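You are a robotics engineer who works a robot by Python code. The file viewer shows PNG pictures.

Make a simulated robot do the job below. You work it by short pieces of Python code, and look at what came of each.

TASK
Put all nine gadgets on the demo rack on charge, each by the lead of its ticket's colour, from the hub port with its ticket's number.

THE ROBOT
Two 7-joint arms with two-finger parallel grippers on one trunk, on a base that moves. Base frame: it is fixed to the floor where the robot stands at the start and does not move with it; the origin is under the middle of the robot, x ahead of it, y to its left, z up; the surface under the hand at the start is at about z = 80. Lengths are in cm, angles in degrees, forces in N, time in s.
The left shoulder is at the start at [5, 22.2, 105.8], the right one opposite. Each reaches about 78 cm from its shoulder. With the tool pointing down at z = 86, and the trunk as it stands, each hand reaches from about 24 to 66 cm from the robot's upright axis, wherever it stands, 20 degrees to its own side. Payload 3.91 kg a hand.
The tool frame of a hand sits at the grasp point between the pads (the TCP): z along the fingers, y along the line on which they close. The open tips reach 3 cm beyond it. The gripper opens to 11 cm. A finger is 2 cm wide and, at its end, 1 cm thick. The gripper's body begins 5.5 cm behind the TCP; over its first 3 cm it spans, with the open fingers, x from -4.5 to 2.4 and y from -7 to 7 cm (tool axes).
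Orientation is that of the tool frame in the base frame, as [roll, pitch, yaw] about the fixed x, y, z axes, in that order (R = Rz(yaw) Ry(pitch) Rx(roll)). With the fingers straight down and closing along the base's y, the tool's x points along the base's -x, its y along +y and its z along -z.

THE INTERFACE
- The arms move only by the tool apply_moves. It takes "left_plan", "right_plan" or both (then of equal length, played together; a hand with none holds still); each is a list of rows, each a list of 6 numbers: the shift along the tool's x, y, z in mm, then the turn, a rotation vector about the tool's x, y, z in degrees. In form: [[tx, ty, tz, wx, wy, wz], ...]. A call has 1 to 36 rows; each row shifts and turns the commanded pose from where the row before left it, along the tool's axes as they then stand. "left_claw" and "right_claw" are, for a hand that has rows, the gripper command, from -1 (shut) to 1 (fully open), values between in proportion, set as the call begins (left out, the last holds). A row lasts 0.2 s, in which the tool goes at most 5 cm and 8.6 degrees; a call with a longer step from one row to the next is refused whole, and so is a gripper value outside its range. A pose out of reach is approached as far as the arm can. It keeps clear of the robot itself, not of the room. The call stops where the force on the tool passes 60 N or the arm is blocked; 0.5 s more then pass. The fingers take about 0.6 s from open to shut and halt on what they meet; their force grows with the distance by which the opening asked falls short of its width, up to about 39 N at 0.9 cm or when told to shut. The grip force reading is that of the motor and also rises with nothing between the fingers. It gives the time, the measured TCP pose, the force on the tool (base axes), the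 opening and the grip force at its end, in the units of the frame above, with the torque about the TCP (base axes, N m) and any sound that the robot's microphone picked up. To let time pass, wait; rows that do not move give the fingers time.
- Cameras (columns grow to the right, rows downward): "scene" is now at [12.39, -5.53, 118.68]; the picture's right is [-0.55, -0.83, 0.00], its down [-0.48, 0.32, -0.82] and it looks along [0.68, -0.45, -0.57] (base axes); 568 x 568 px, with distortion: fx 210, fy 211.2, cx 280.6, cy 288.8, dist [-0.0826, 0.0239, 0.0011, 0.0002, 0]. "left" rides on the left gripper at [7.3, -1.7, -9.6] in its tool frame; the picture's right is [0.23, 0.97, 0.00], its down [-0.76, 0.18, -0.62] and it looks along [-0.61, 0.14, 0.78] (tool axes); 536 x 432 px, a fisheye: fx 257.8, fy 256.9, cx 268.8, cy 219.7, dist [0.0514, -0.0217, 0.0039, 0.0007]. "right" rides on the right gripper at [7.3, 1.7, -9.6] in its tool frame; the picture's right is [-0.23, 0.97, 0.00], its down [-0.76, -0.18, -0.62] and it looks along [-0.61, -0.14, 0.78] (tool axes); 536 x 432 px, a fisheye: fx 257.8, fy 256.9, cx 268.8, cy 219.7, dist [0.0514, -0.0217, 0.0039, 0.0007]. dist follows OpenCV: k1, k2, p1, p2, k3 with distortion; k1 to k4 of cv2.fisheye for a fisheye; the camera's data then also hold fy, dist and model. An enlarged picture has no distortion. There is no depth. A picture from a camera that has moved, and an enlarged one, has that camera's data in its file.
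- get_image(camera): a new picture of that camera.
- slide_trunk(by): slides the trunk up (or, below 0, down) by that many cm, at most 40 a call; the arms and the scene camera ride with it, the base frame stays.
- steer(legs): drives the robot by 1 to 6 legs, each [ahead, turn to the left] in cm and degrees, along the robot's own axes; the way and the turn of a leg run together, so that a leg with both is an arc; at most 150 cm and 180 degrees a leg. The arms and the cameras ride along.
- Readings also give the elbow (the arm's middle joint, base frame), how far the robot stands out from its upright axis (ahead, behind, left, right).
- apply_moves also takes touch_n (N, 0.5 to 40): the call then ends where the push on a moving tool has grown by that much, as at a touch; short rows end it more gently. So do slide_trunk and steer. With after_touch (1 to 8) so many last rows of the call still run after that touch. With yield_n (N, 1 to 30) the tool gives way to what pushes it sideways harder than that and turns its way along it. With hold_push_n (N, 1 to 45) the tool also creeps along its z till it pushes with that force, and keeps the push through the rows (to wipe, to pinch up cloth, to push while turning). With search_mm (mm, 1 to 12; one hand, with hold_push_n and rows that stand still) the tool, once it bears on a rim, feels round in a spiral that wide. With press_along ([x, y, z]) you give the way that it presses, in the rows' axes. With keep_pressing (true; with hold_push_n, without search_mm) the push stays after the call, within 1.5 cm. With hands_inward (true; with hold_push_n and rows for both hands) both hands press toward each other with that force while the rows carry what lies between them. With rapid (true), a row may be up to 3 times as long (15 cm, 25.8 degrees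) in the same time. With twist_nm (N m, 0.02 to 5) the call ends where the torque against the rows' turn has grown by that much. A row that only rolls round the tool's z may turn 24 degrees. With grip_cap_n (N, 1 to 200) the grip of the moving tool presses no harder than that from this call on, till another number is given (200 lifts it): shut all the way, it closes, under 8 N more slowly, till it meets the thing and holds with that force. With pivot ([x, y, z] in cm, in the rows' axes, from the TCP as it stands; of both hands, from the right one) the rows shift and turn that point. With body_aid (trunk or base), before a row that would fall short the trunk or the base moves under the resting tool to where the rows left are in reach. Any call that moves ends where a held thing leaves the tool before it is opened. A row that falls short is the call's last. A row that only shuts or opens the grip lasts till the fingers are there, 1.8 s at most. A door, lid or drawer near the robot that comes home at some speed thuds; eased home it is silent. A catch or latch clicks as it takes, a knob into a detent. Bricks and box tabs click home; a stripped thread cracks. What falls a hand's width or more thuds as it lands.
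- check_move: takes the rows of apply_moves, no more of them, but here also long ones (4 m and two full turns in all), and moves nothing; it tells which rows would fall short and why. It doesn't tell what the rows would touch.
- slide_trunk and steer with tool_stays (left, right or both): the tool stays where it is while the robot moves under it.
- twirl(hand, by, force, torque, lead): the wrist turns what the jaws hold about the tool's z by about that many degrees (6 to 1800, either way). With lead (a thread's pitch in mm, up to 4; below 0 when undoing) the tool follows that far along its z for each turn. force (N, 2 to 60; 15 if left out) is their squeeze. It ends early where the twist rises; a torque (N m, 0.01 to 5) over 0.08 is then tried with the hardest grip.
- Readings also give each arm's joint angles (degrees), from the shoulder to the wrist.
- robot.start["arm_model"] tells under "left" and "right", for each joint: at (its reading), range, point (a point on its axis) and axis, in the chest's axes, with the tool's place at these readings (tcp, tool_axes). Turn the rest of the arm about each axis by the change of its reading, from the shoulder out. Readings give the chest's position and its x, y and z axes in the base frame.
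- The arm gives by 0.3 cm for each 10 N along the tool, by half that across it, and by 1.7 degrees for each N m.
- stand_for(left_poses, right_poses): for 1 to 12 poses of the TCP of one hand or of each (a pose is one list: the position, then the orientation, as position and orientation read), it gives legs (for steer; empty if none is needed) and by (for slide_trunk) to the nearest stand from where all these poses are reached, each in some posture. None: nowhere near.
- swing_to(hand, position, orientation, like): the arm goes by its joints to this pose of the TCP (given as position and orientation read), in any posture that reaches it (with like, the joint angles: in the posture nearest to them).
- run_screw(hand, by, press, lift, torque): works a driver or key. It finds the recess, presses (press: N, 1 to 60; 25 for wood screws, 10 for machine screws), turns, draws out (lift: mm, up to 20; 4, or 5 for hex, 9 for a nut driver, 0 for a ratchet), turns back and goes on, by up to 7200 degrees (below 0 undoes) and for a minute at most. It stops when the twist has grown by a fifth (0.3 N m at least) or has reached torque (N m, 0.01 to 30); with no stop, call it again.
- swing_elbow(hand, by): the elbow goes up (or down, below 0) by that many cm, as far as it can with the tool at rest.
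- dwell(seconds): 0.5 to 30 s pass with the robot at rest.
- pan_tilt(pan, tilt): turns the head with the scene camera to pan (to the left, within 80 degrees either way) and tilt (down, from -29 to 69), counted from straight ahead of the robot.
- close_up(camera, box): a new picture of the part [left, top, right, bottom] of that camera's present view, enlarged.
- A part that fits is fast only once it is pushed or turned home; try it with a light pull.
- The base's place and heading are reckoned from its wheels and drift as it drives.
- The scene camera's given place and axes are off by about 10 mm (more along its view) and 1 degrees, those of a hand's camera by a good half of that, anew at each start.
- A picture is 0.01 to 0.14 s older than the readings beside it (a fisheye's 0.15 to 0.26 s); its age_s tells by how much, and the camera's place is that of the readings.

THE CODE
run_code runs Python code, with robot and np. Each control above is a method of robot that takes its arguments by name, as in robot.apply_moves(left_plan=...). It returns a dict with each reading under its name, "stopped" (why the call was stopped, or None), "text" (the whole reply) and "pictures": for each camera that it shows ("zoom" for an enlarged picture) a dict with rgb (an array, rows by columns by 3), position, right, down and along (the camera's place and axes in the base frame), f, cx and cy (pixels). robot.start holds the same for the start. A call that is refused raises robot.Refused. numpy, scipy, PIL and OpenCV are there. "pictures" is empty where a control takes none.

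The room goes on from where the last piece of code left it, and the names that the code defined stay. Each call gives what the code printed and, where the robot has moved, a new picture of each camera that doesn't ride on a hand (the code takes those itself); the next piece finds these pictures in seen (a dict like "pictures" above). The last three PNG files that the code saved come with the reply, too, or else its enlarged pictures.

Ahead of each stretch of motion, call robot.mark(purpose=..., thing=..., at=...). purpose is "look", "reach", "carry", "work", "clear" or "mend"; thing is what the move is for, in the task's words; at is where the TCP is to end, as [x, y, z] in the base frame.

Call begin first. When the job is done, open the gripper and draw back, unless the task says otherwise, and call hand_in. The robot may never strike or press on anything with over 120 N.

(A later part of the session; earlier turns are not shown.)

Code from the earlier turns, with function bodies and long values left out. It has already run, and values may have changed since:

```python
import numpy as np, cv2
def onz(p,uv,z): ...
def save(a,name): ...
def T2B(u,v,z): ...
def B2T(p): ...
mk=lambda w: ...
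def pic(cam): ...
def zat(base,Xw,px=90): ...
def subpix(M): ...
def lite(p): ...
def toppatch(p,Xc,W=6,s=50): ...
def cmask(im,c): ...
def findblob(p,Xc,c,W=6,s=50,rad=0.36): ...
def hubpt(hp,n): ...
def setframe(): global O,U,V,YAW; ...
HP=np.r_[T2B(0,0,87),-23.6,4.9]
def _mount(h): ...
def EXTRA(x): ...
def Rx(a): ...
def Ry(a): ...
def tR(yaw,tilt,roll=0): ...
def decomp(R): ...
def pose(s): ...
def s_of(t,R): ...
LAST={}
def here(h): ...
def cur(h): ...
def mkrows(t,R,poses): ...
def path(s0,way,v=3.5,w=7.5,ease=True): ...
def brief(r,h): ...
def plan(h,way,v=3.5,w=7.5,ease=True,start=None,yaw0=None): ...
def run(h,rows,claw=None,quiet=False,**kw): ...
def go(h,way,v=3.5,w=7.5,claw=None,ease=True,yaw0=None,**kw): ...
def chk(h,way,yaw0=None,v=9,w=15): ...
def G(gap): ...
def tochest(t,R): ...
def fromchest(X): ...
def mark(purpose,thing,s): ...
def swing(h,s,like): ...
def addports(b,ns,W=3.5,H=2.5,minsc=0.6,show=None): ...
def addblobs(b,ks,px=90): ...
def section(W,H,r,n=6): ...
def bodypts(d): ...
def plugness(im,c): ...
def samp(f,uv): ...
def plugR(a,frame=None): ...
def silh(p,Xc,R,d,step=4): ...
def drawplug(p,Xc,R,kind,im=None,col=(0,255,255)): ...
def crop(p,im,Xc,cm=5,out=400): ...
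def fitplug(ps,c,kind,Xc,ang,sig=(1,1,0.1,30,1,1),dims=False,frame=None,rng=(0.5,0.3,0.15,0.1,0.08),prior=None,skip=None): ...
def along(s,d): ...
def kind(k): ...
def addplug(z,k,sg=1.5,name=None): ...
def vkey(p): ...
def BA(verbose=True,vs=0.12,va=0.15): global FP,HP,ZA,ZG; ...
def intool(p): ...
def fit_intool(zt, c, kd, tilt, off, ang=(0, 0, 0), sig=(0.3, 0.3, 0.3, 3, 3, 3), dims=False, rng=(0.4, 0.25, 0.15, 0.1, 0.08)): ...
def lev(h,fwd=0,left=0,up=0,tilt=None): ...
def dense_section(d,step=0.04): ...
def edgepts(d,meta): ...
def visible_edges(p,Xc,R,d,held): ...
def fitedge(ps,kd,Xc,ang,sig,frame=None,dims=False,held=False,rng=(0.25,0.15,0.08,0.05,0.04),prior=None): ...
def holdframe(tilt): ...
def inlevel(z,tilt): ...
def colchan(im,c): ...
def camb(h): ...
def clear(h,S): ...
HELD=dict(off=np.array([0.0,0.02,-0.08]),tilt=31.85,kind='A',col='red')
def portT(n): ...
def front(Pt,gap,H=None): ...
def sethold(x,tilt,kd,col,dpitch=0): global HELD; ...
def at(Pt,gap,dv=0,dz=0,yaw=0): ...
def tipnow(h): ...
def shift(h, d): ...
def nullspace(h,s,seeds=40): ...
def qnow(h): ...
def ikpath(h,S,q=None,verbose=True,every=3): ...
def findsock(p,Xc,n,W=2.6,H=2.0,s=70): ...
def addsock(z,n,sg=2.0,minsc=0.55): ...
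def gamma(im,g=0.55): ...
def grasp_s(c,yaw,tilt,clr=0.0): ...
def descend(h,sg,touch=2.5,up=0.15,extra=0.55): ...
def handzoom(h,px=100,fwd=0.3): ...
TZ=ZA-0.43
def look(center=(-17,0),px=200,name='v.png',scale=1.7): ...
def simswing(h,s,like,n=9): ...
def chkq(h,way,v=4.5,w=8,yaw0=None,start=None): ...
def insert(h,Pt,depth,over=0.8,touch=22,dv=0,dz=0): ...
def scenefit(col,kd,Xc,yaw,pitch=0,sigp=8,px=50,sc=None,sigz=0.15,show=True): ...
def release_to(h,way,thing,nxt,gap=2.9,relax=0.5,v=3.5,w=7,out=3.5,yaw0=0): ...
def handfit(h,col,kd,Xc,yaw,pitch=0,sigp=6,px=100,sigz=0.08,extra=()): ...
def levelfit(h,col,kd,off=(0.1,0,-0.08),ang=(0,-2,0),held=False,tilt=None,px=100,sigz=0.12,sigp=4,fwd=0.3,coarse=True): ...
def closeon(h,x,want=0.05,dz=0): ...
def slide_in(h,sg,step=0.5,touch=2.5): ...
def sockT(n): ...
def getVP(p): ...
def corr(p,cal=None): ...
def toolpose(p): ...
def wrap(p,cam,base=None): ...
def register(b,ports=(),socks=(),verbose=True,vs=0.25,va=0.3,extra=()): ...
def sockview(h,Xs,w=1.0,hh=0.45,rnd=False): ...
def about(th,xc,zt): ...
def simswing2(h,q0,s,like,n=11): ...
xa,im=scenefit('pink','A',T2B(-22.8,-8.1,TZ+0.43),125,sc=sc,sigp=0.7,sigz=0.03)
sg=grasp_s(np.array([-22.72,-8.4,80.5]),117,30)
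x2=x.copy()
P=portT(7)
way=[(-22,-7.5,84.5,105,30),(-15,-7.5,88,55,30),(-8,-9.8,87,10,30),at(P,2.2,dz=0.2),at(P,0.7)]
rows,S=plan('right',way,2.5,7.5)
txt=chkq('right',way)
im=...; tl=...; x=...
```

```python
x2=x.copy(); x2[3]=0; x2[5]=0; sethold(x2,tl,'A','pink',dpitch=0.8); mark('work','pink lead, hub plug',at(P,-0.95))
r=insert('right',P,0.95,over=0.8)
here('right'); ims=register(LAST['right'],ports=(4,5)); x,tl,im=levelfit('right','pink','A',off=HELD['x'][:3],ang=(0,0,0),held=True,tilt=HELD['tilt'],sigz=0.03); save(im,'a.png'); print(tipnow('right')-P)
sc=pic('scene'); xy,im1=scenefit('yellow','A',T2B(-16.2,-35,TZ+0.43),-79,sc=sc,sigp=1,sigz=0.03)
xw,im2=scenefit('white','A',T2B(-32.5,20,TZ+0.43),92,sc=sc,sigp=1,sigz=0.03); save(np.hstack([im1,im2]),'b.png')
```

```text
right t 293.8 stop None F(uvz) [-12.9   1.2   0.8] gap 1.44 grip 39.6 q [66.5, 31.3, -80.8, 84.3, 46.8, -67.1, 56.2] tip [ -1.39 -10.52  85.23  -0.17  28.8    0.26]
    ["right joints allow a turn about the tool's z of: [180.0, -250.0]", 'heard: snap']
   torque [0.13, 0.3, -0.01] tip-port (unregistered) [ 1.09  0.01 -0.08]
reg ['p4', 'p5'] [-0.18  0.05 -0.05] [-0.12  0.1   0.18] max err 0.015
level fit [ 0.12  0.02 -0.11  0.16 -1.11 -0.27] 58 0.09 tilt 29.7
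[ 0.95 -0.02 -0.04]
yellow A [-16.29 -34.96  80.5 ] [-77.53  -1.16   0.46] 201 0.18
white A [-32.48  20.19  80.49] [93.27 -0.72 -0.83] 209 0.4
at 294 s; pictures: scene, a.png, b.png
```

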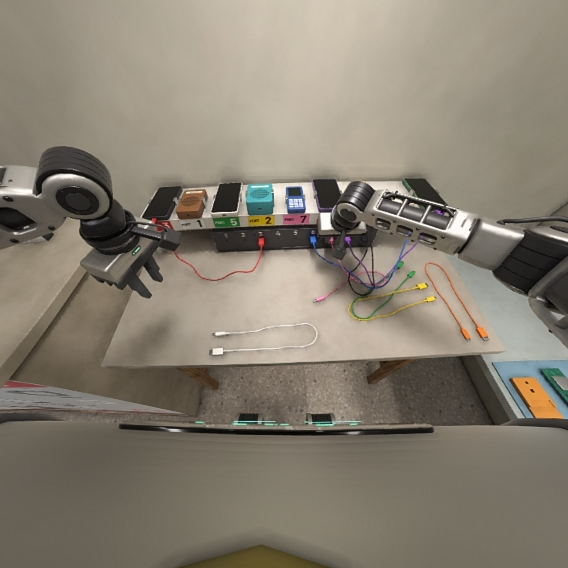

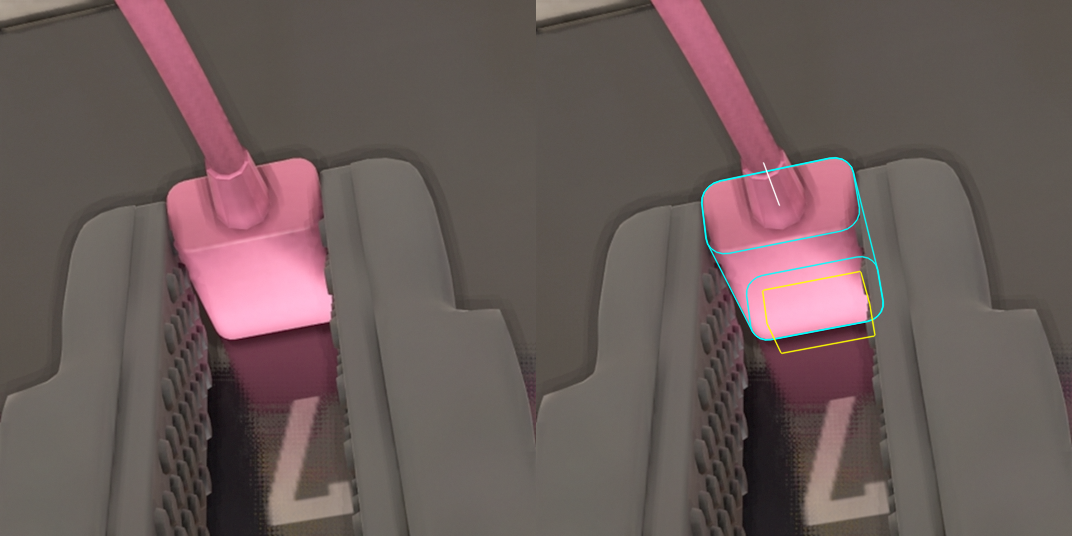

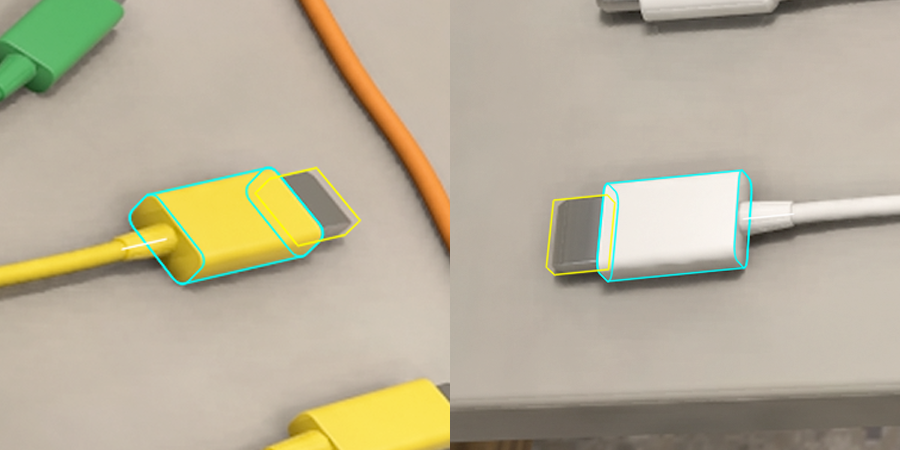

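```python
c=B2T(xy[:3]); sg=grasp_s(c,-77.5,30); nullspace('right',sg)
way=[(-11,-13,92,-10,28),(-17,-24,95,-50,28),along(sg,-10)]
s0=cur('right'); full=[along(s0,-3.5)]+way+[along(sg,-3),sg]
rows,S=plan('right',full,3.5,7.5); print(len(rows)); clear('right',S); print(chkq('right',full)); q=ikpath('right',S)
way2=[(-19,-34,85,-75,30),(-29,-25,86,-40,30),(-31,-8,86,0,30),(-22,9,87,15,30),(-8,15,87,5,30),(-3,15.6,85,0,30)]
S2=path(sg,way2,3.5,7.5); ikpath('right',S2,q=q)
```

```text
[ 63.  56. -88.  97.  46. -87. 124.] elbow [-40. -41. 110.] m 28
   [ 39.  51. -55.  97.  32. -97. 112.] elbow [-43. -39. 103.] m 18
   [  21.   35.  -23.   97.    9. -104.   91.] elbow [-46. -33.  95.] m 11
   [  16.    5.    7.   97.  -25. -100.   60.] elbow [-46. -20.  90.] m 15
   [ 21. -13.  25.  97. -43. -89.  44.] elbow [-43. -11.  91.] m 10
   [ 102.   42. -146.   97. -113.   62.  -39.] elbow [-34. -37. 121.] m 1
   [  75.   55. -105.   97. -129.   82.  -51.] elbow [-39. -41. 112.] m 33
   [  62.   56.  -87.   97. -135.   87.  -56.] elbow [-40. -41. 109.] m 28
   [  51.   55.  -73.   97. -140.   92.  -61.] elbow [-42. -40. 107.] m 23
   [  35.   50.  -50.   97. -151.   98.  -70.] elbow [-43. -39. 102.] m 13
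   [  16.   12.    0.   97.  163.  103. -113.] elbow [-46. -23.  90.] m 1
   [  17.   -1.   12.   97.  149.   97. -125.] elbow [-45. -17.  90.] m 15
18
body max u -2.2, body/camera min z 85.7, tips min z 80.05
every row is in reach
  [ -2. -10.  87.  -0.  29.] [ 67.  32. -80.  88.  47. -70.  57.] e0.0 elb [-32. -32. 108.] wr [-13. -10. 106.]
  [-10. -12.  91.  -7.  28.] [ 71.  42. -80. 110.  49. -83.  73.] e0.0 elb [-34. -36. 111.] wr [-20. -11. 111.]
  [-15. -18.  94. -28.  28.] [ 78.  51. -86. 122.  53. -93.  96.] e0.0 elb [-37. -39. 114.] wr [-24. -13. 113.]
  [-17. -24.  95. -49.  28.] [ 86.  56. -93. 122.  59. -97. 112.] e0.0 elb [-38. -41. 117.] wr [-24. -16. 114.]
  [-17. -28.  92. -70.  29.] [ 86.  55. -98. 114.  61. -99. 128.] e0.0 elb [-38. -40. 116.] wr [-21. -18. 112.]
  [-17. -33.  84. -78.  30.] [ 72.  56. -95. 103.  51. -91. 128.] e0.0 elb [-39. -41. 112.] wr [-19. -22. 103.]
  [-16. -35.  81. -78.  30.] [ 63.  56. -89.  97.  46. -87. 124.] e0.0 elb [-40. -41. 110.] wr [-19. -24. 100.]
  [-17. -35.  82. -77.  30.] [ 62.  58. -86. 101.  46. -90. 124.] e0.0 elb [-41. -41. 110.] wr [-19. -24. 101.]
  [-24. -31.  86. -63.  30.] [ 59.  68. -85. 126.  41. -94. 123.] e0.0 elb [-45. -44. 111.] wr [-29. -21. 105.]
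  [-29. -25.  86. -41.  30.] [ 50.  71. -84. 143.  29. -93. 114.] e0.0 elb [-48. -44. 111.] wr [-37. -18. 105.]
  [-30. -23.  86. -33.  30.] [ 48.  67. -84. 143.  27. -94. 109.] e1.0 elb [-47. -44. 109.] wr [-38. -17. 105.]
  [-30. -20.  86. -26.  30.] [ 47.  63. -84. 143.  25. -95. 105.] e1.9 elb [-45. -43. 108.] wr [-38. -15. 104.]
  [-30. -17.  86. -19.  30.] [ 47.  58. -86. 143.  23. -97. 101.] e2.4 elb [-44. -41. 106.] wr [-38. -13. 104.]
  [-31. -14.  86. -11.  30.] [ 47.  52. -88. 143.  21. -98.  97.] e2.5 elb [-42. -39. 105.] wr [-39. -11. 104.]
  [-31. -11.  86.  -4.  30.] [  49.   46.  -91.  143.   20. -100.   95.] e2.2 elb [-40. -37. 103.] wr [-40.  -8. 104.]
  [-31.  -7.  86.   1.  30.] [  51.   40.  -94.  143.   20. -101.   94.] e1.3 elb [-38. -35. 103.] wr [-41.  -6. 105.]
  [-27.   3.  87.  12.  30.] [ 60.  23. -95. 132.  28. -97.  91.] e0.0 elb [-32. -28. 104.] wr [-38.   1. 106.]
  [-20.  10.  87.  15.  30.] [ 68.  11. -94. 111.  37. -87.  85.] e0.0 elb [-28. -21. 107.] wr [-31.   8. 106.]
  [-11.  14.  87.   7.  30.] [ 71.  -1. -90.  82.  41. -80.  78.] e0.0 elb [-27. -15. 108.] wr [-21.  13. 106.]
  [-3. 16. 85. -0. 30.] [ 69. -13. -86.  52.  41. -72.  69.] e0.0 elb [-29.  -9. 108.] wr [-14.  16. 104.]
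at 294 s; pictures: scene
```

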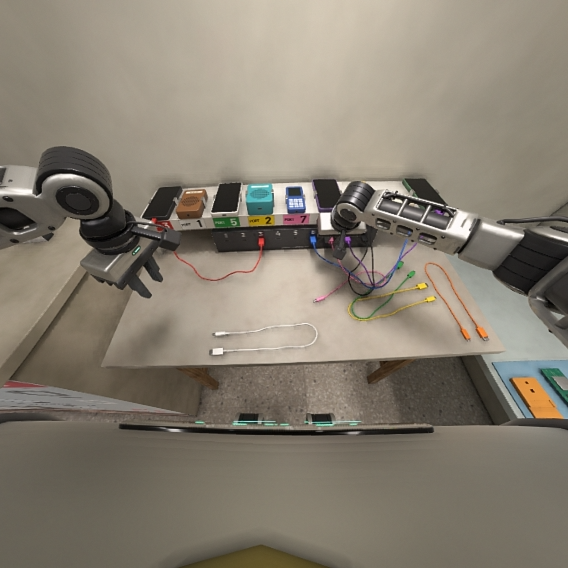

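```python
sgy=sg.copy()
r=release_to('right',way,'pink lead, hub plug','yellow lead, hub plug',gap=3.2,relax=0.5,w=7.5)
sgw=grasp_s(B2T(xw[:3]),93,30); print(sgw,along(sgw,-12))
simswing2('left',qnow('left'),along(sgw,-12),(95,30,-115,125,-98,92,10))
look((-16,-12),160,'v.png',1.5)
```

```text
body max u -2.3, body/camera min z 92.0, tips min z 86.19
right t 298.6 stop None F(uvz) [-0.1 -0.3 -0.3] gap 3.18 grip 0.0 q [59.9, 54.4, -71.5, 109.8, 46.9, -107.5, 124.6] tip [-17.39 -30.21  89.33 -77.76  30.4    0.43]
    ["right joints allow a turn about the tool's z of: [50.0, -310.0]"]
[-32.48  20.19  80.55  93.    30.     0.  ] [-32.17  14.2   90.94  93.    30.     0.  ]
[  94.    9. -109.  117.  -84.  100.   22.] 0.0
  tip [-24.  31.  95.] body maxu -16 minz 103 wrist [-25.  28. 117.] elbow [-39.  53. 115.]
  tip [-16.  23.  96.] body maxu -11 minz 101 wrist [-25.  25. 116.] elbow [-36.  52. 115.]
  tip [-10.  14. 101.] body maxu -11 minz 101 wrist [-24.  23. 116.] elbow [-34.  50. 115.]
  tip [-10.   5. 107.] body maxu -10 minz 104 wrist [-25.  20. 115.] elbow [-32.  48. 115.]
  tip [-16.  -3. 112.] body maxu -12 minz 103 wrist [-25.  17. 115.] elbow [-30.  46. 115.]
  tip [-25.  -8. 113.] body maxu -18 minz 101 wrist [-26.  14. 114.] elbow [-28.  43. 115.]
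  tip [-35.  -8. 110.] body maxu -23 minz 100 wrist [-26.  12. 113.] elbow [-27.  41. 116.]
  tip [-42.  -5. 104.] body maxu -23 minz 100 wrist [-27.   9. 113.] elbow [-26.  38. 117.]
  tip [-44.   2.  97.] body maxu -24 minz 97 wrist [-29.   7. 112.] elbow [-25.  35. 118.]
  tip [-40.   9.  92.] body maxu -25 minz 96 wrist [-30.   5. 111.] elbow [-24.  32. 118.]
  tip [-32.  14.  91.] body maxu -25 minz 96 wrist [-32.   3. 110.] elbow [-24.  30. 119.]
at 299 s; pictures: scene, v.png
```

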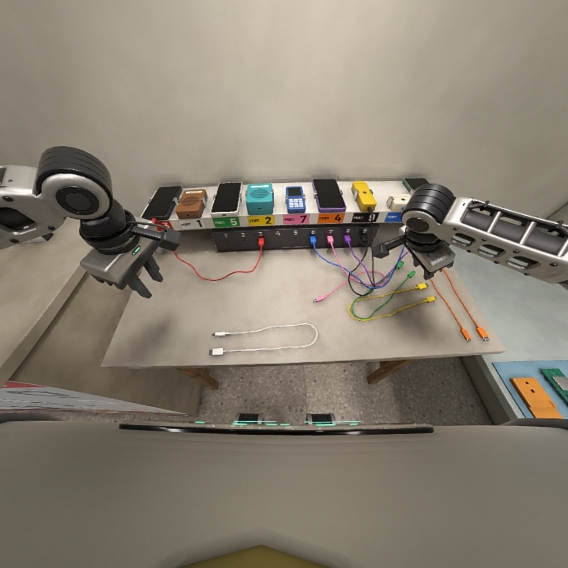

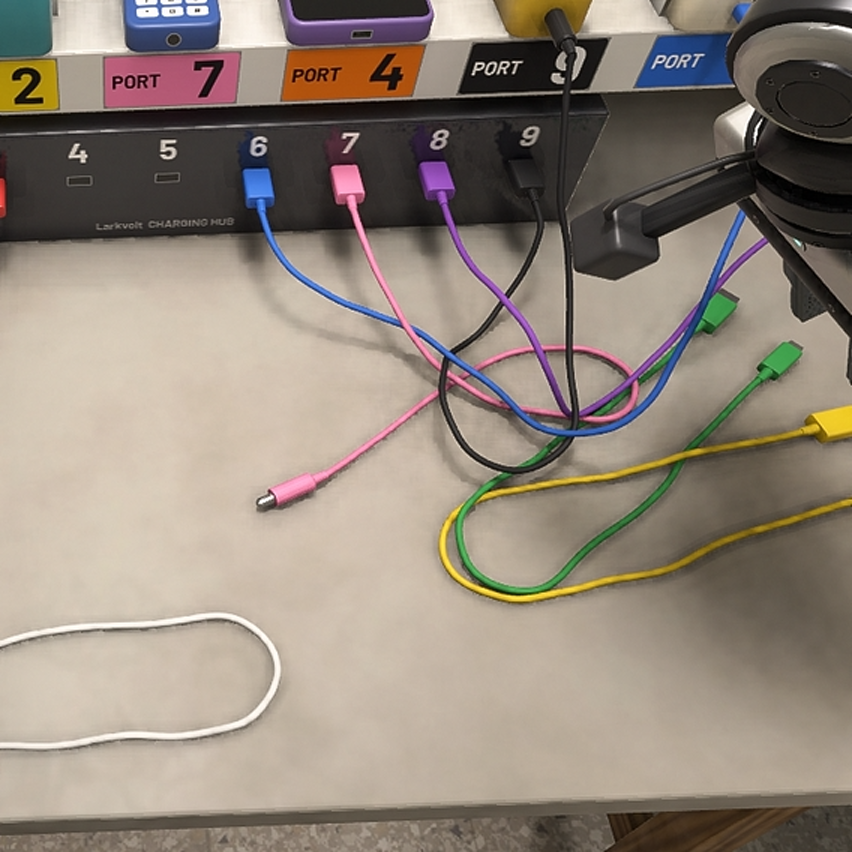

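```python
s1=(-29.5,19,93,88,23); lk=(100,30,-112,124,-93,95,5)
simswing2('left',qnow('left'),s1,lk,7)
mark('reach','white lead, hub plug',sgw)
r=swing('left',s1,lk)
way=[along(sgw,-7),along(sgw,-3)]; rows,S=plan('left',way,3,7); clear('left',S); txt=chkq('left',way+[sgw]); print(txt)
if 'every row' in txt:
    r=go('left',way,3,7,claw=G(3.0))
    here('left'); ims=register(LAST['left'],ports=(1,2))
    x,im=handfit('left','white','A',xw[:3],93,0,sigp=3); save(np.hstack([im[:432],LAST['left']['rgb']]),'a.png')
```

```text
[  99.   25. -109.  126.  -88.   95.   10.] 0.0
  tip [-24.  31.  95.] body maxu -16 minz 103 wrist [-25.  28. 117.] elbow [-39.  53. 115.]
  tip [-12.  19. 100.] body maxu -11 minz 102 wrist [-25.  25. 117.] elbow [-36.  51. 115.]
  tip [-11.   6. 110.] body maxu -10 minz 104 wrist [-25.  21. 116.] elbow [-33.  49. 116.]
  tip [-23.  -4. 115.] body maxu -17 minz 103 wrist [-26.  18. 116.] elbow [-31.  47. 117.]
  tip [-37.  -3. 108.] body maxu -20 minz 103 wrist [-27.  15. 115.] elbow [-29.  44. 118.]
  tip [-40.   7.  96.] body maxu -23 minz 99 wrist [-28.  13. 114.] elbow [-27.  41. 120.]
  tip [-29.  19.  93.] body maxu -22 minz 100 wrist [-30.  10. 113.] elbow [-26.  38. 122.]
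left t 303.7 stop None F(uvz) [-0.8  0.5  0.2] gap 2.97 grip 0.1 q [97.5, 25.6, -108.2, 126.2, -89.4, 96.6, 9.8] tip [-29.38  19.05  92.96  87.89  23.    -0.  ]
body max u -23.2, body/camera min z 88.3, tips min z 82.65
every row is in reach
left t 305.4 stop None F(uvz) [0.2 0.3 0.2] gap 2.97 grip 0.0 q [84.9, 14.8, -119.4, 117.2, -98.1, 93.4, 21.0] tip [-32.41  18.58  83.19  93.04  30.1    0.26]
    ["left joints allow a turn about the tool's z of: [190.0, -150.0]"]
reg [] [0. 0. 0.] [0. 0. 0.] max err -1.000
white A [-32.37  20.18  80.29] [93.94 -0.12 -0.2 ] 194 0.26
at 305 s; pictures: scene, a.png
```

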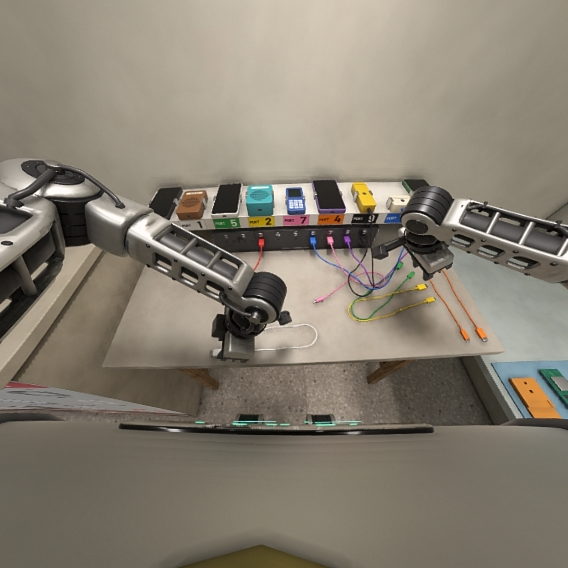

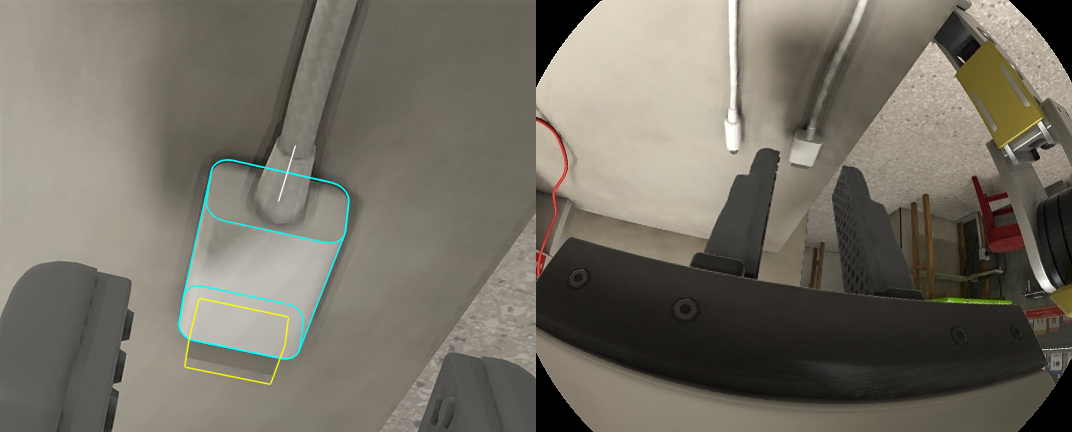

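```python
sg=grasp_s(np.array([-32.38,20.05,80.5]),93.7,30)
r=descend('left',sg)
x,tl,im=levelfit('left','white','A',ang=(0,-1,0),sigp=2); save(im,'a.png')
```

```text
left t 308.9 stop None F(uvz) [ 0.1 -0.1  0.6] gap 2.97 grip 0.0 q [82.5, 16.4, -122.6, 116.3, -102.6, 91.0, 20.9] tip [-32.37  20.1   80.66  93.49  30.    -0.17]
    ["left joints allow a turn about the tool's z of: [190.0, -160.0]", 'a touch in row 12; it went on from row 13']
level fit [ 0.14  0.02 -0.22  0.48  0.13  0.07] 193 0.4 tilt 29.9
at 309 s; pictures: scene, a.png
```

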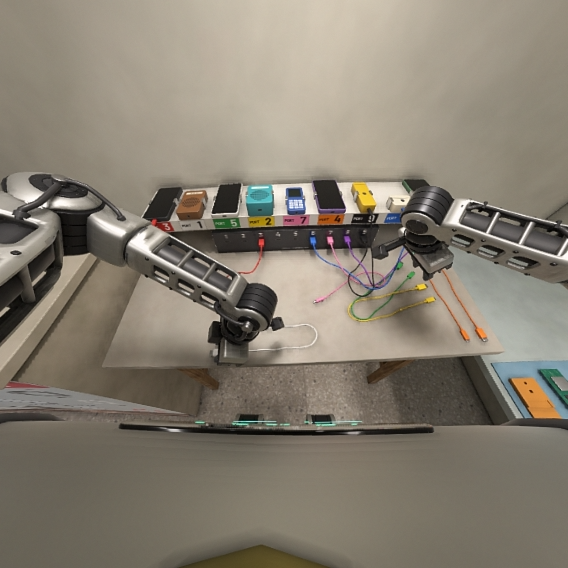

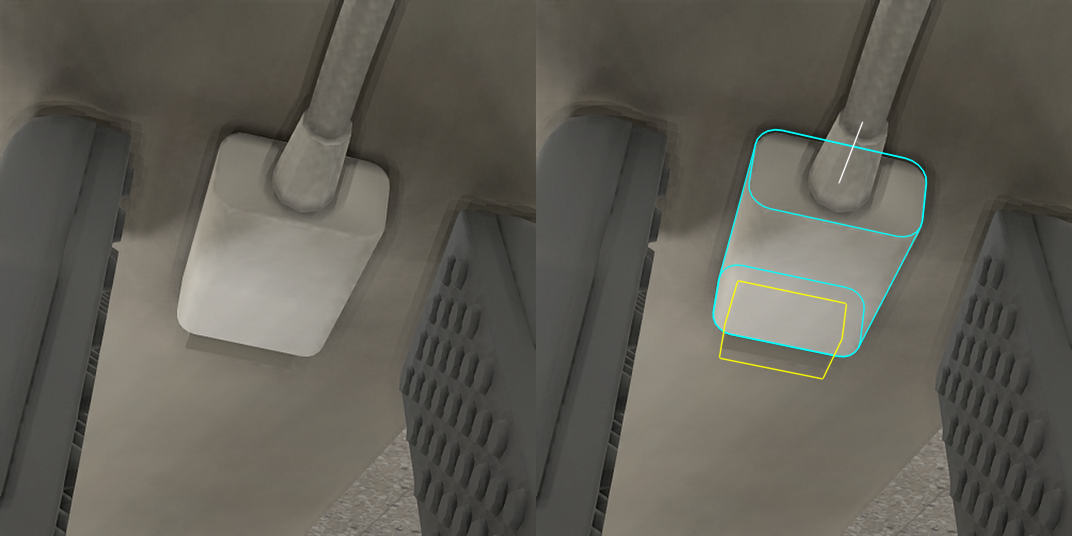

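```python
r=closeon('left',x,want=0.15,dz=-0.07)
x,tl,im=levelfit('left','white','A',off=(0.15,0,-0.15),ang=(0,0,0),held=True,sigz=0.04,sigp=1); save(im,'a.png')
x2=x.copy(); x2[3]=0; x2[5]=0; sethold(x2,tl,'A','white',dpitch=0.5); P=portT(1)
way=[(-31,20.5,85,85,28),(-21,21,88,50,28),(-10,21,87.5,10,30),at(P,2.2,dz=0.2),at(P,0.7)]
rows,S=plan('left',way,3,7.5); clear('left',S); txt=chkq('left',way); print(txt,len(rows)); ikpath('left',S)
```

```text
left t 309.8 stop None F(uvz) [-0.1 -0.4  3. ] gap 1.48 grip 39.2 q [82.5, 16.3, -122.7, 116.2, -102.6, 91.1, 20.9] tip [-32.36  20.1   80.64  93.54  30.1   -0.26]
    ["left joints allow a turn about the tool's z of: [190.0, -160.0]"]
level fit [-0.03  0.04 -0.19  0.08 -0.39 -0.57] 81 0.52 tilt 30.1
body max u -3.2, body/camera min z 87.3, tips min z 81.47
every row is in reach 16
  [-32.  20.  82.  91.  29.] [  84.   17. -122.  118. -102.   91.   20.] e0.0 elb [-25.  34. 115.] wr [-32.   9. 101.]
  [-28.  21.  87.  73.  28.] [  95.   21. -122.  124. -103.   91.    1.] e0.0 elb [-25.  36. 120.] wr [-31.  11. 106.]
  [-21.  21.  88.  51.  28.] [  97.   27. -120.  122. -114.   88.  -27.] e0.0 elb [-26.  39. 120.] wr [-28.  13. 107.]
  [-16.  21.  88.  30.  29.] [  92.   34. -116.  119. -126.   83.  -55.] e0.0 elb [-28.  42. 118.] wr [-25.  16. 107.]
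  [-9. 21. 87.  8. 30.] [  86.   41. -108.  110. -133.   70.  -87.] e0.0 elb [-29.  45. 116.] wr [-20.  19. 106.]
  [-3. 21. 85. -0. 30.] [  80.   37. -103.   94. -130.   60. -106.] e0.0 elb [-29.  44. 114.] wr [-14.  21. 104.]
at 310 s; pictures: scene, a.png
```

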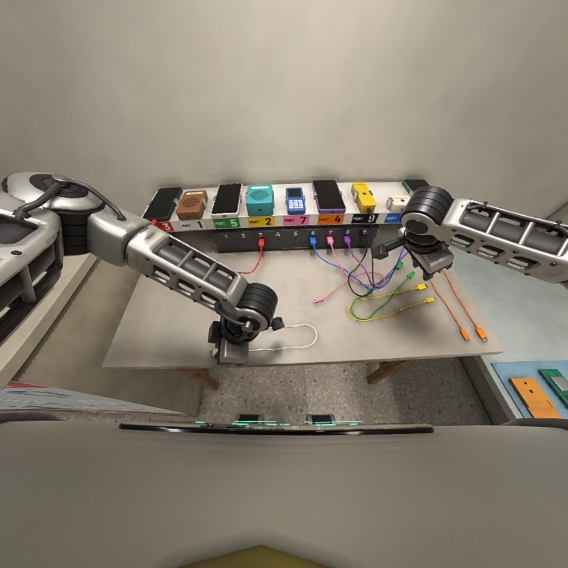

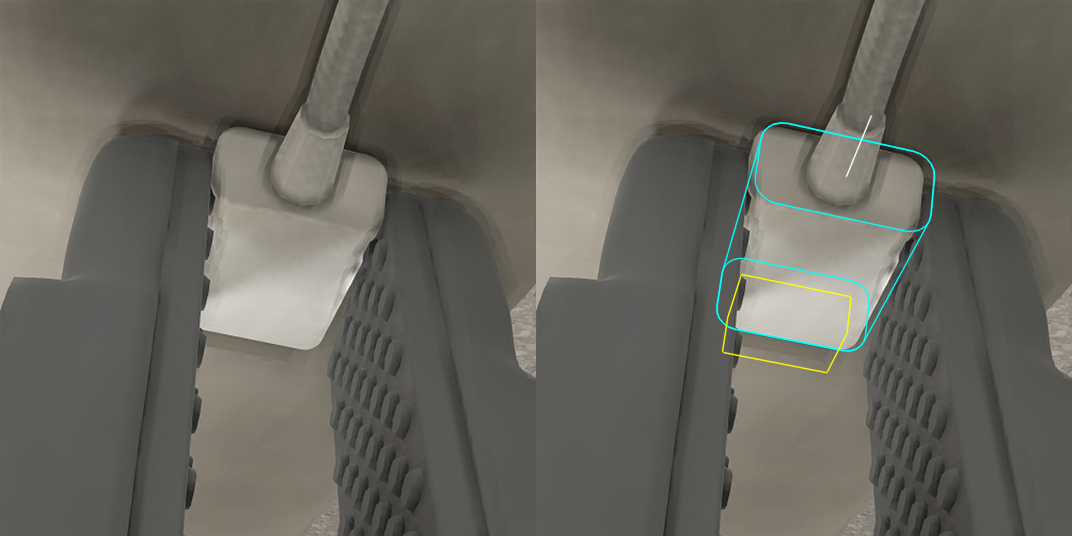

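```python
mark('carry','white lead, hub plug',at(P,0))
r=go('left',way,3,7.5)
here('left'); ims=register(LAST['left'],ports=(2,4,5))
x,tl,im=levelfit('left','white','A',off=(0.05,-0.03,-0.2),ang=(0,0,0),held=True,tilt=HELD['tilt'],sigz=0.04,sigp=1); save(im,'a.png')
x2=x.copy(); x2[3]=0; x2[5]=0; sethold(x2,tl,'A','white',dpitch=0.5)
print(tipnow('left')-P, cur('left'))
save(np.hstack([cv2.resize(sockview('left',hubpt(HP,1),1.38,0.63),(562,432)),LAST['left']['rgb']]),'b.png'); look((-18,12),170,'v.png',1.5)
```

```text
left t 313.4 stop None F(uvz) [ 0.7  0.3 -0.4] gap 1.48 grip 39.5 q [96.2, 31.9, -126.0, 94.0, -122.9, 48.1, -95.2] tip [-2.8  20.91 85.39  0.54 30.3   0.09]
    ["left joints allow a turn about the tool's z of: [90.0, -320.0]"]
reg ['p2', 'p4', 'p5'] [-0.41  0.14  0.05] [ 0.12 -0.   -0.07] max err 0.012
level fit [ 0.12  0.01 -0.29  0.11 -0.13 -1.32] 87 0.44 tilt 30.1
[-0.88  0.22  0.03] [-3.15 20.96 85.32  0.39 30.17  0.08]
at 313 s; pictures: scene, a.png, b.png, v.png
```

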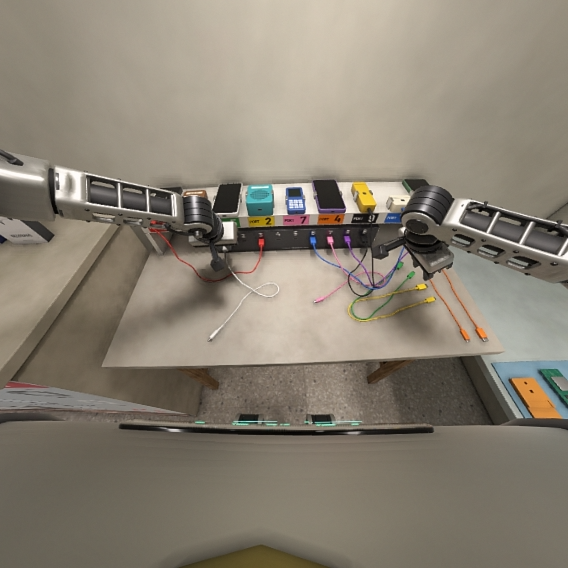

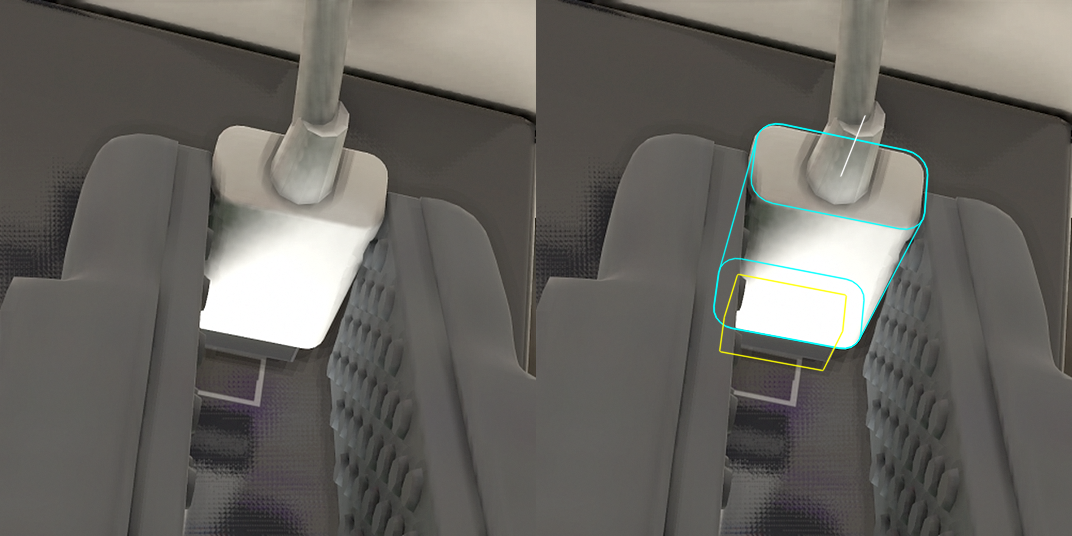

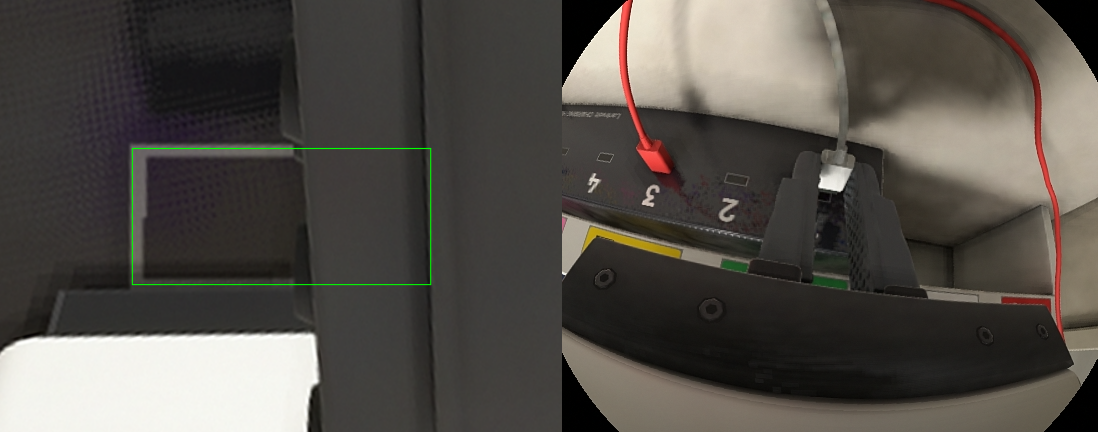

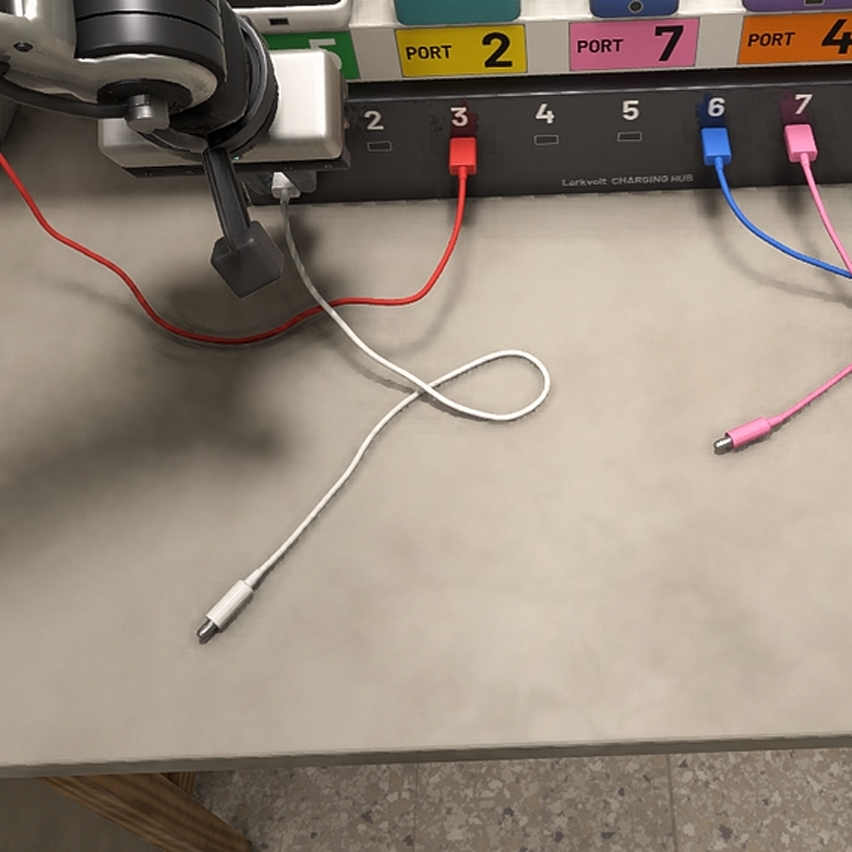

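```python
x2=x.copy(); x2[:3]=[0.0,0.0,-0.21]; x2[3]=0; x2[5]=-0.4; sethold(x2,tl,'A','white',dpitch=0.5); print(tipnow('left')-P); mark('work','white lead, hub plug',at(P,-0.95))
r=insert('left',P,0.95,over=0.8,dz=0.02)
here('left'); ims=register(LAST['left'],ports=(2,4,5)); x,tl,im=levelfit('left','white','A',off=HELD['x'][:3],ang=(0,0,0),held=True,tilt=HELD['tilt'],sigz=0.03); save(im,'a.png'); print(tipnow('left')-P)
sc=pic('scene'); print(B2T(onz(zat(sc,T2B(-18,12,81),170),np.array([230/1.5,605/1.5]),TZ+0.5)))
```

```text
[-1.   0.2  0.1]
left t 316.4 stop None F(uvz) [-18.9  -0.1   3.2] gap 1.48 grip 39.2 q [95.5, 29.5, -125.4, 87.6, -116.1, 46.6, -102.7] tip [-1.22 20.75 85.29 -0.17 28.3   0.44]
    ["left joints allow a turn about the tool's z of: [80.0, -320.0]", 'heard: snap']
   torque [0.2, 0.44, 0.02] tip-port (unregistered) [0.47 0.06 0.01]
reg ['p2', 'p4'] [ 0.03  0.05 -0.04] [ 0.03 -0.01  0.02] max err 0.001
level fit [ 0.14  0.01 -0.27  0.33  1.92 -1.51] 88 0.62 tilt 30.1
[ 0.92 -0.01 -0.07]
[-27.94  21.88  80.57]
at 316 s; pictures: scene, a.png
```

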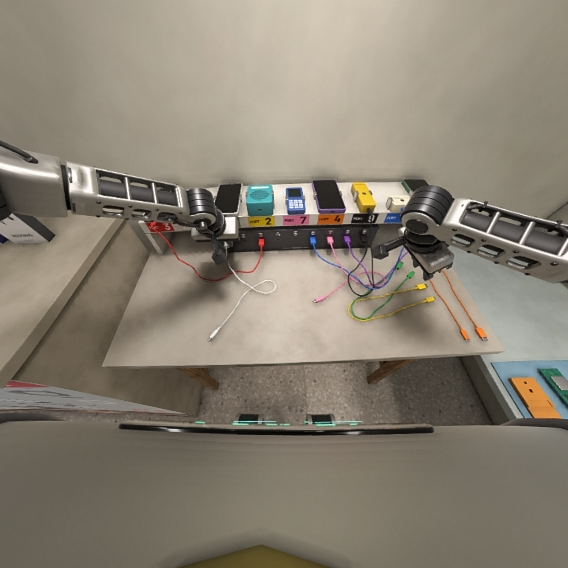

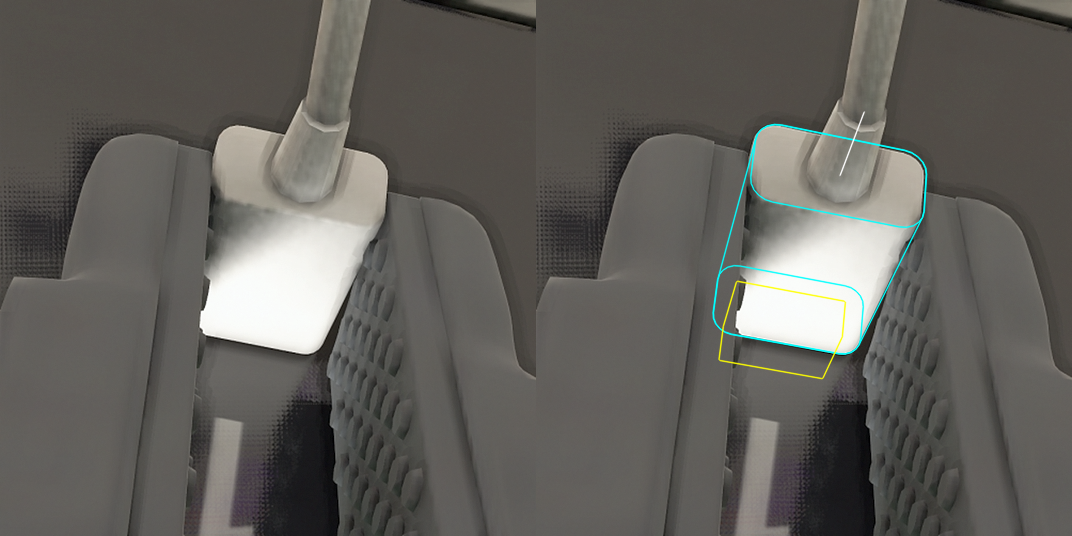

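```python
xb,im=scenefit('white','B',T2B(-27.9,21.9,TZ+0.49),140,sc=sc,sigp=1,sigz=0.03); save(im,'a.png'); c=B2T(xb[:3])
sg=grasp_s(c,xb[3],10); print(sg,sockT(2))
way=[(-11,21,92,20,24),(-21,21,91,85,14),along(sg,-7),along(sg,-3)]
s0=cur('left'); full=[along(s0,-3.5)]+way
rows,S=plan('left',full+[sg],3.5,7.5); print(len(rows)); clear('left',S); print(chkq('left',full+[sg])); q=ikpath('left',S)
S2=path(sg,[(-27,23,86,125,10),(-18,27,93,60,10),(-8,29.4,95,5,10),(-2,29.4,95,0,10)],3.5,7.5); ikpath('left',S2,q=q)
```

```text
white B [-28.03  21.89  80.56] [146.34   0.68   0.04] 142 0.39
[-28.03  21.89  80.24 146.34  10.     0.  ] [ 0.01 29.41 94.74]
25
body max u -1.9, body/camera min z 88.2, tips min z 80.06
every row is in reach
  [-2. 21. 87. -0. 28.] [  91.   34. -114.   91. -120.   55. -107.] e0.0 elb [-28.  42. 118.] wr [-12.  21. 106.]
  [-9. 21. 92. 14. 25.] [  90.   40. -103.  109. -120.   76.  -89.] e0.0 elb [-29.  45. 118.] wr [-18.  19. 112.]
  [-14.  21.  92.  35.  21.] [  93.   37. -105.  113. -113.   86.  -64.] e0.0 elb [-29.  43. 119.] wr [-21.  16. 112.]
  [-18.  21.  92.  57.  18.] [  95.   35. -107.  113. -104.   88.  -41.] e0.0 elb [-28.  42. 120.] wr [-21.  15. 113.]
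  [-20.  21.  91.  79.  15.] [  95.   35. -108.  114.  -97.   88.  -20.] e0.0 elb [-28.  43. 120.] wr [-21.  16. 112.]
  [-23.  21.  91. 101.  13.] [  94.   37. -108.  115.  -93.   88.    1.] e0.0 elb [-28.  43. 120.] wr [-22.  16. 112.]
  [-24.  21.  90. 123.  11.] [  92.   40. -106.  116.  -91.   87.   21.] e0.0 elb [-29.  44. 119.] wr [-22.  17. 112.]
  [-26.  21.  88. 145.  10.] [  87.   44. -104.  119.  -93.   84.   43.] e0.0 elb [-30.  46. 117.] wr [-23.  19. 110.]
  [-28.  22.  80. 146.  10.] [  73.   44. -104.  116. -106.   80.   44.] e0.0 elb [-32.  46. 111.] wr [-25.  20. 102.]
  [-28.  22.  81. 143.  10.] [  74.   44. -103.  117. -106.   82.   41.] e0.0 elb [-32.  47. 112.] wr [-25.  20. 103.]
  [-27.  23.  87. 121.  10.] [  82.   46. -103.  122. -101.   87.   21.] e0.0 elb [-32.  47. 115.] wr [-25.  20. 108.]
  [-24.  25.  90.  99.  10.] [  89.   48. -104.  122.  -99.   88.   -4.] e0.0 elb [-32.  48. 118.] wr [-24.  21. 111.]
  [-21.  26.  92.  77.  10.] [  93.   50. -104.  119.  -99.   88.  -31.] e0.0 elb [-32.  49. 119.] wr [-22.  22. 114.]
  [-17.  27.  93.  54.  10.] [  94.   52. -102.  115. -100.   86.  -60.] e0.0 elb [-33.  49. 119.] wr [-19.  24. 115.]
  [-14.  28.  94.  32.  10.] [  94.   54.  -99.  111. -100.   84.  -88.] e0.0 elb [-34.  50. 119.] wr [-18.  26. 116.]
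  [-10.  29.  95.  10.  10.] [  92.   53.  -97.  101.  -98.   80. -119.] e0.0 elb [-34.  50. 119.] wr [-14.  29. 117.]
  [-2. 29. 95. -0. 10.] [  91.   42.  -95.   77.  -94.   78. -142.] e0.0 elb [-30.  45. 119.] wr [ -6.  29. 117.]
at 316 s; pictures: scene, a.png
```

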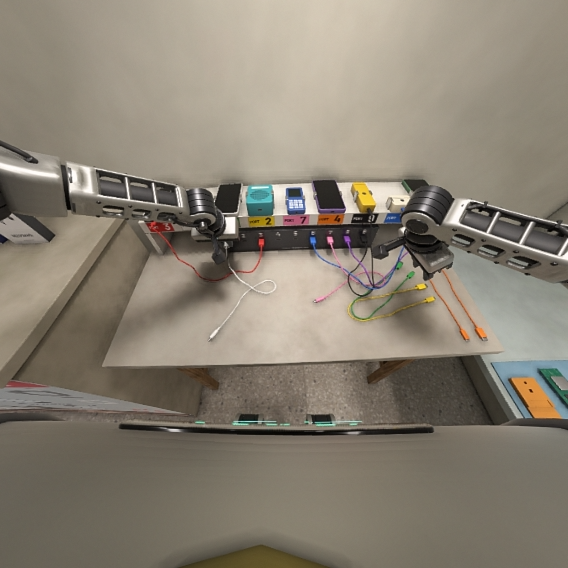

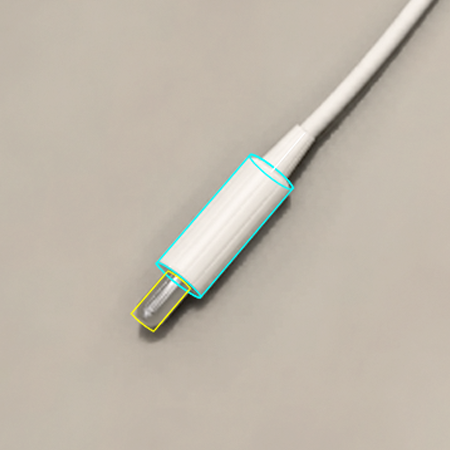

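```python
r=release_to('left',way,'white lead, hub plug','white lead, gadget plug',gap=2.8,relax=0.65,w=7.5)
here('left')
x,im=handfit('left','white','B',xb[:3],146,0,sigp=3); save(np.hstack([im[:432],LAST['left']['rgb']]),'a.png')
sc=pic('scene'); save(zat(sc,T2B(*portT(1)),40)['rgb'],'b.png')
```

```text
body max u -2.0, body/camera min z 91.1, tips min z 83.02
left t 323.1 stop None F(uvz) [-0.5  0.3 -0.2] gap 2.87 grip 0.0 q [91.5, 40.2, -120.8, 118.2, -96.8, 69.9, 46.6] tip [-27.15  21.82  82.77 146.12   9.3   -0.39]
    ["left joints allow a turn about the tool's z of: [220.0, -120.0]"]
white B [-28.14  22.11  80.36] [146.13  -0.25   3.  ] 115 0.56
at 323 s; pictures: scene, a.png, b.png
```

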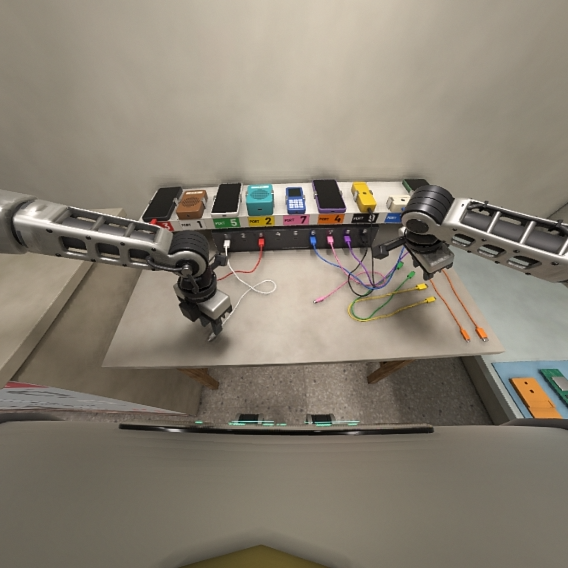

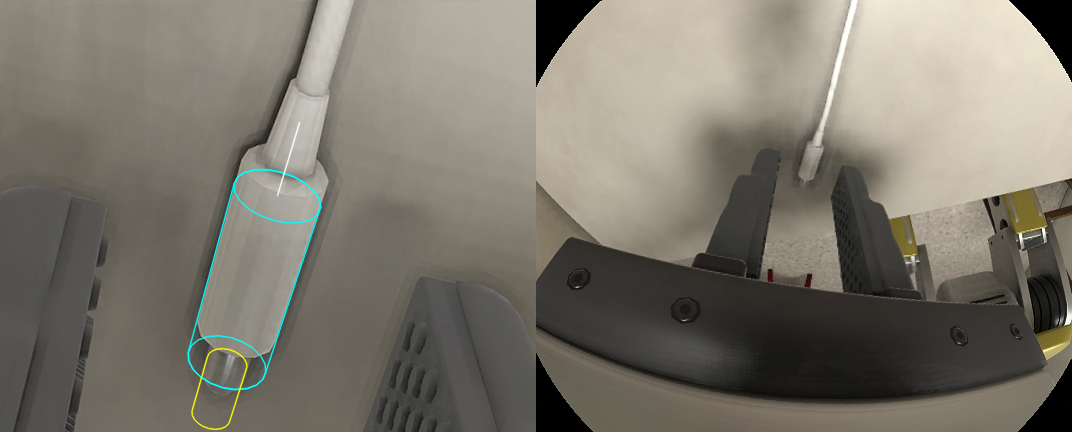

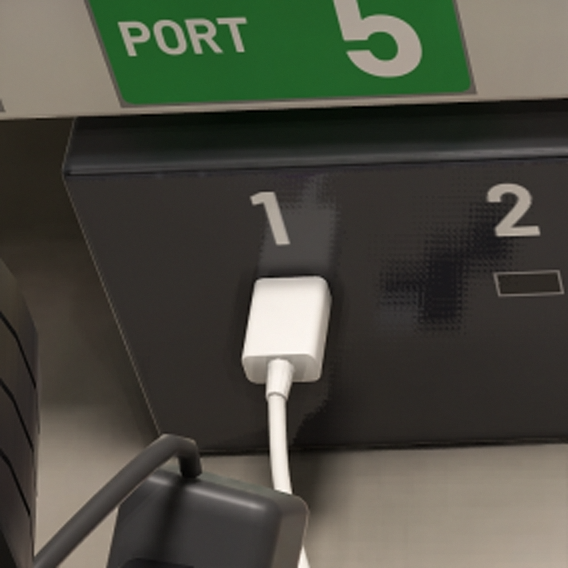

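```python
sg=grasp_s(np.array([-27.75,21.85,80.56]),146.2,10)
r=descend('left',sg)
x,tl,im=levelfit('left','white','B',off=(0.1,0,0.2),ang=(0,0,0),sigp=2); save(im,'a.png')
```

```text
left t 326.1 stop stopped in row 12 (left hand): the force on the tool changed by as much as was asked; the commanded pose now lies on the row's line, as far along as the tool got F(uvz) [ 0.  -0.9  1.1] gap 2.87 grip 0.0 q [87.8, 39.0, -121.9, 116.0, -99.4, 67.8, 47.1] tip [-27.65  21.82  80.18 146.37   9.9   -0.1 ]
    ["left joints allow a turn about the tool's z of: [220.0, -130.0]", "stopped in row 12 (left hand): the force on the tool changed by as much as was asked; the commanded pose now lies on the row's line, as far along as the tool got"]
level fit [ 0.11 -0.02  0.46 -0.78  2.83  0.89] 148 0.38 tilt 9.9
at 326 s; pictures: scene, a.png
```

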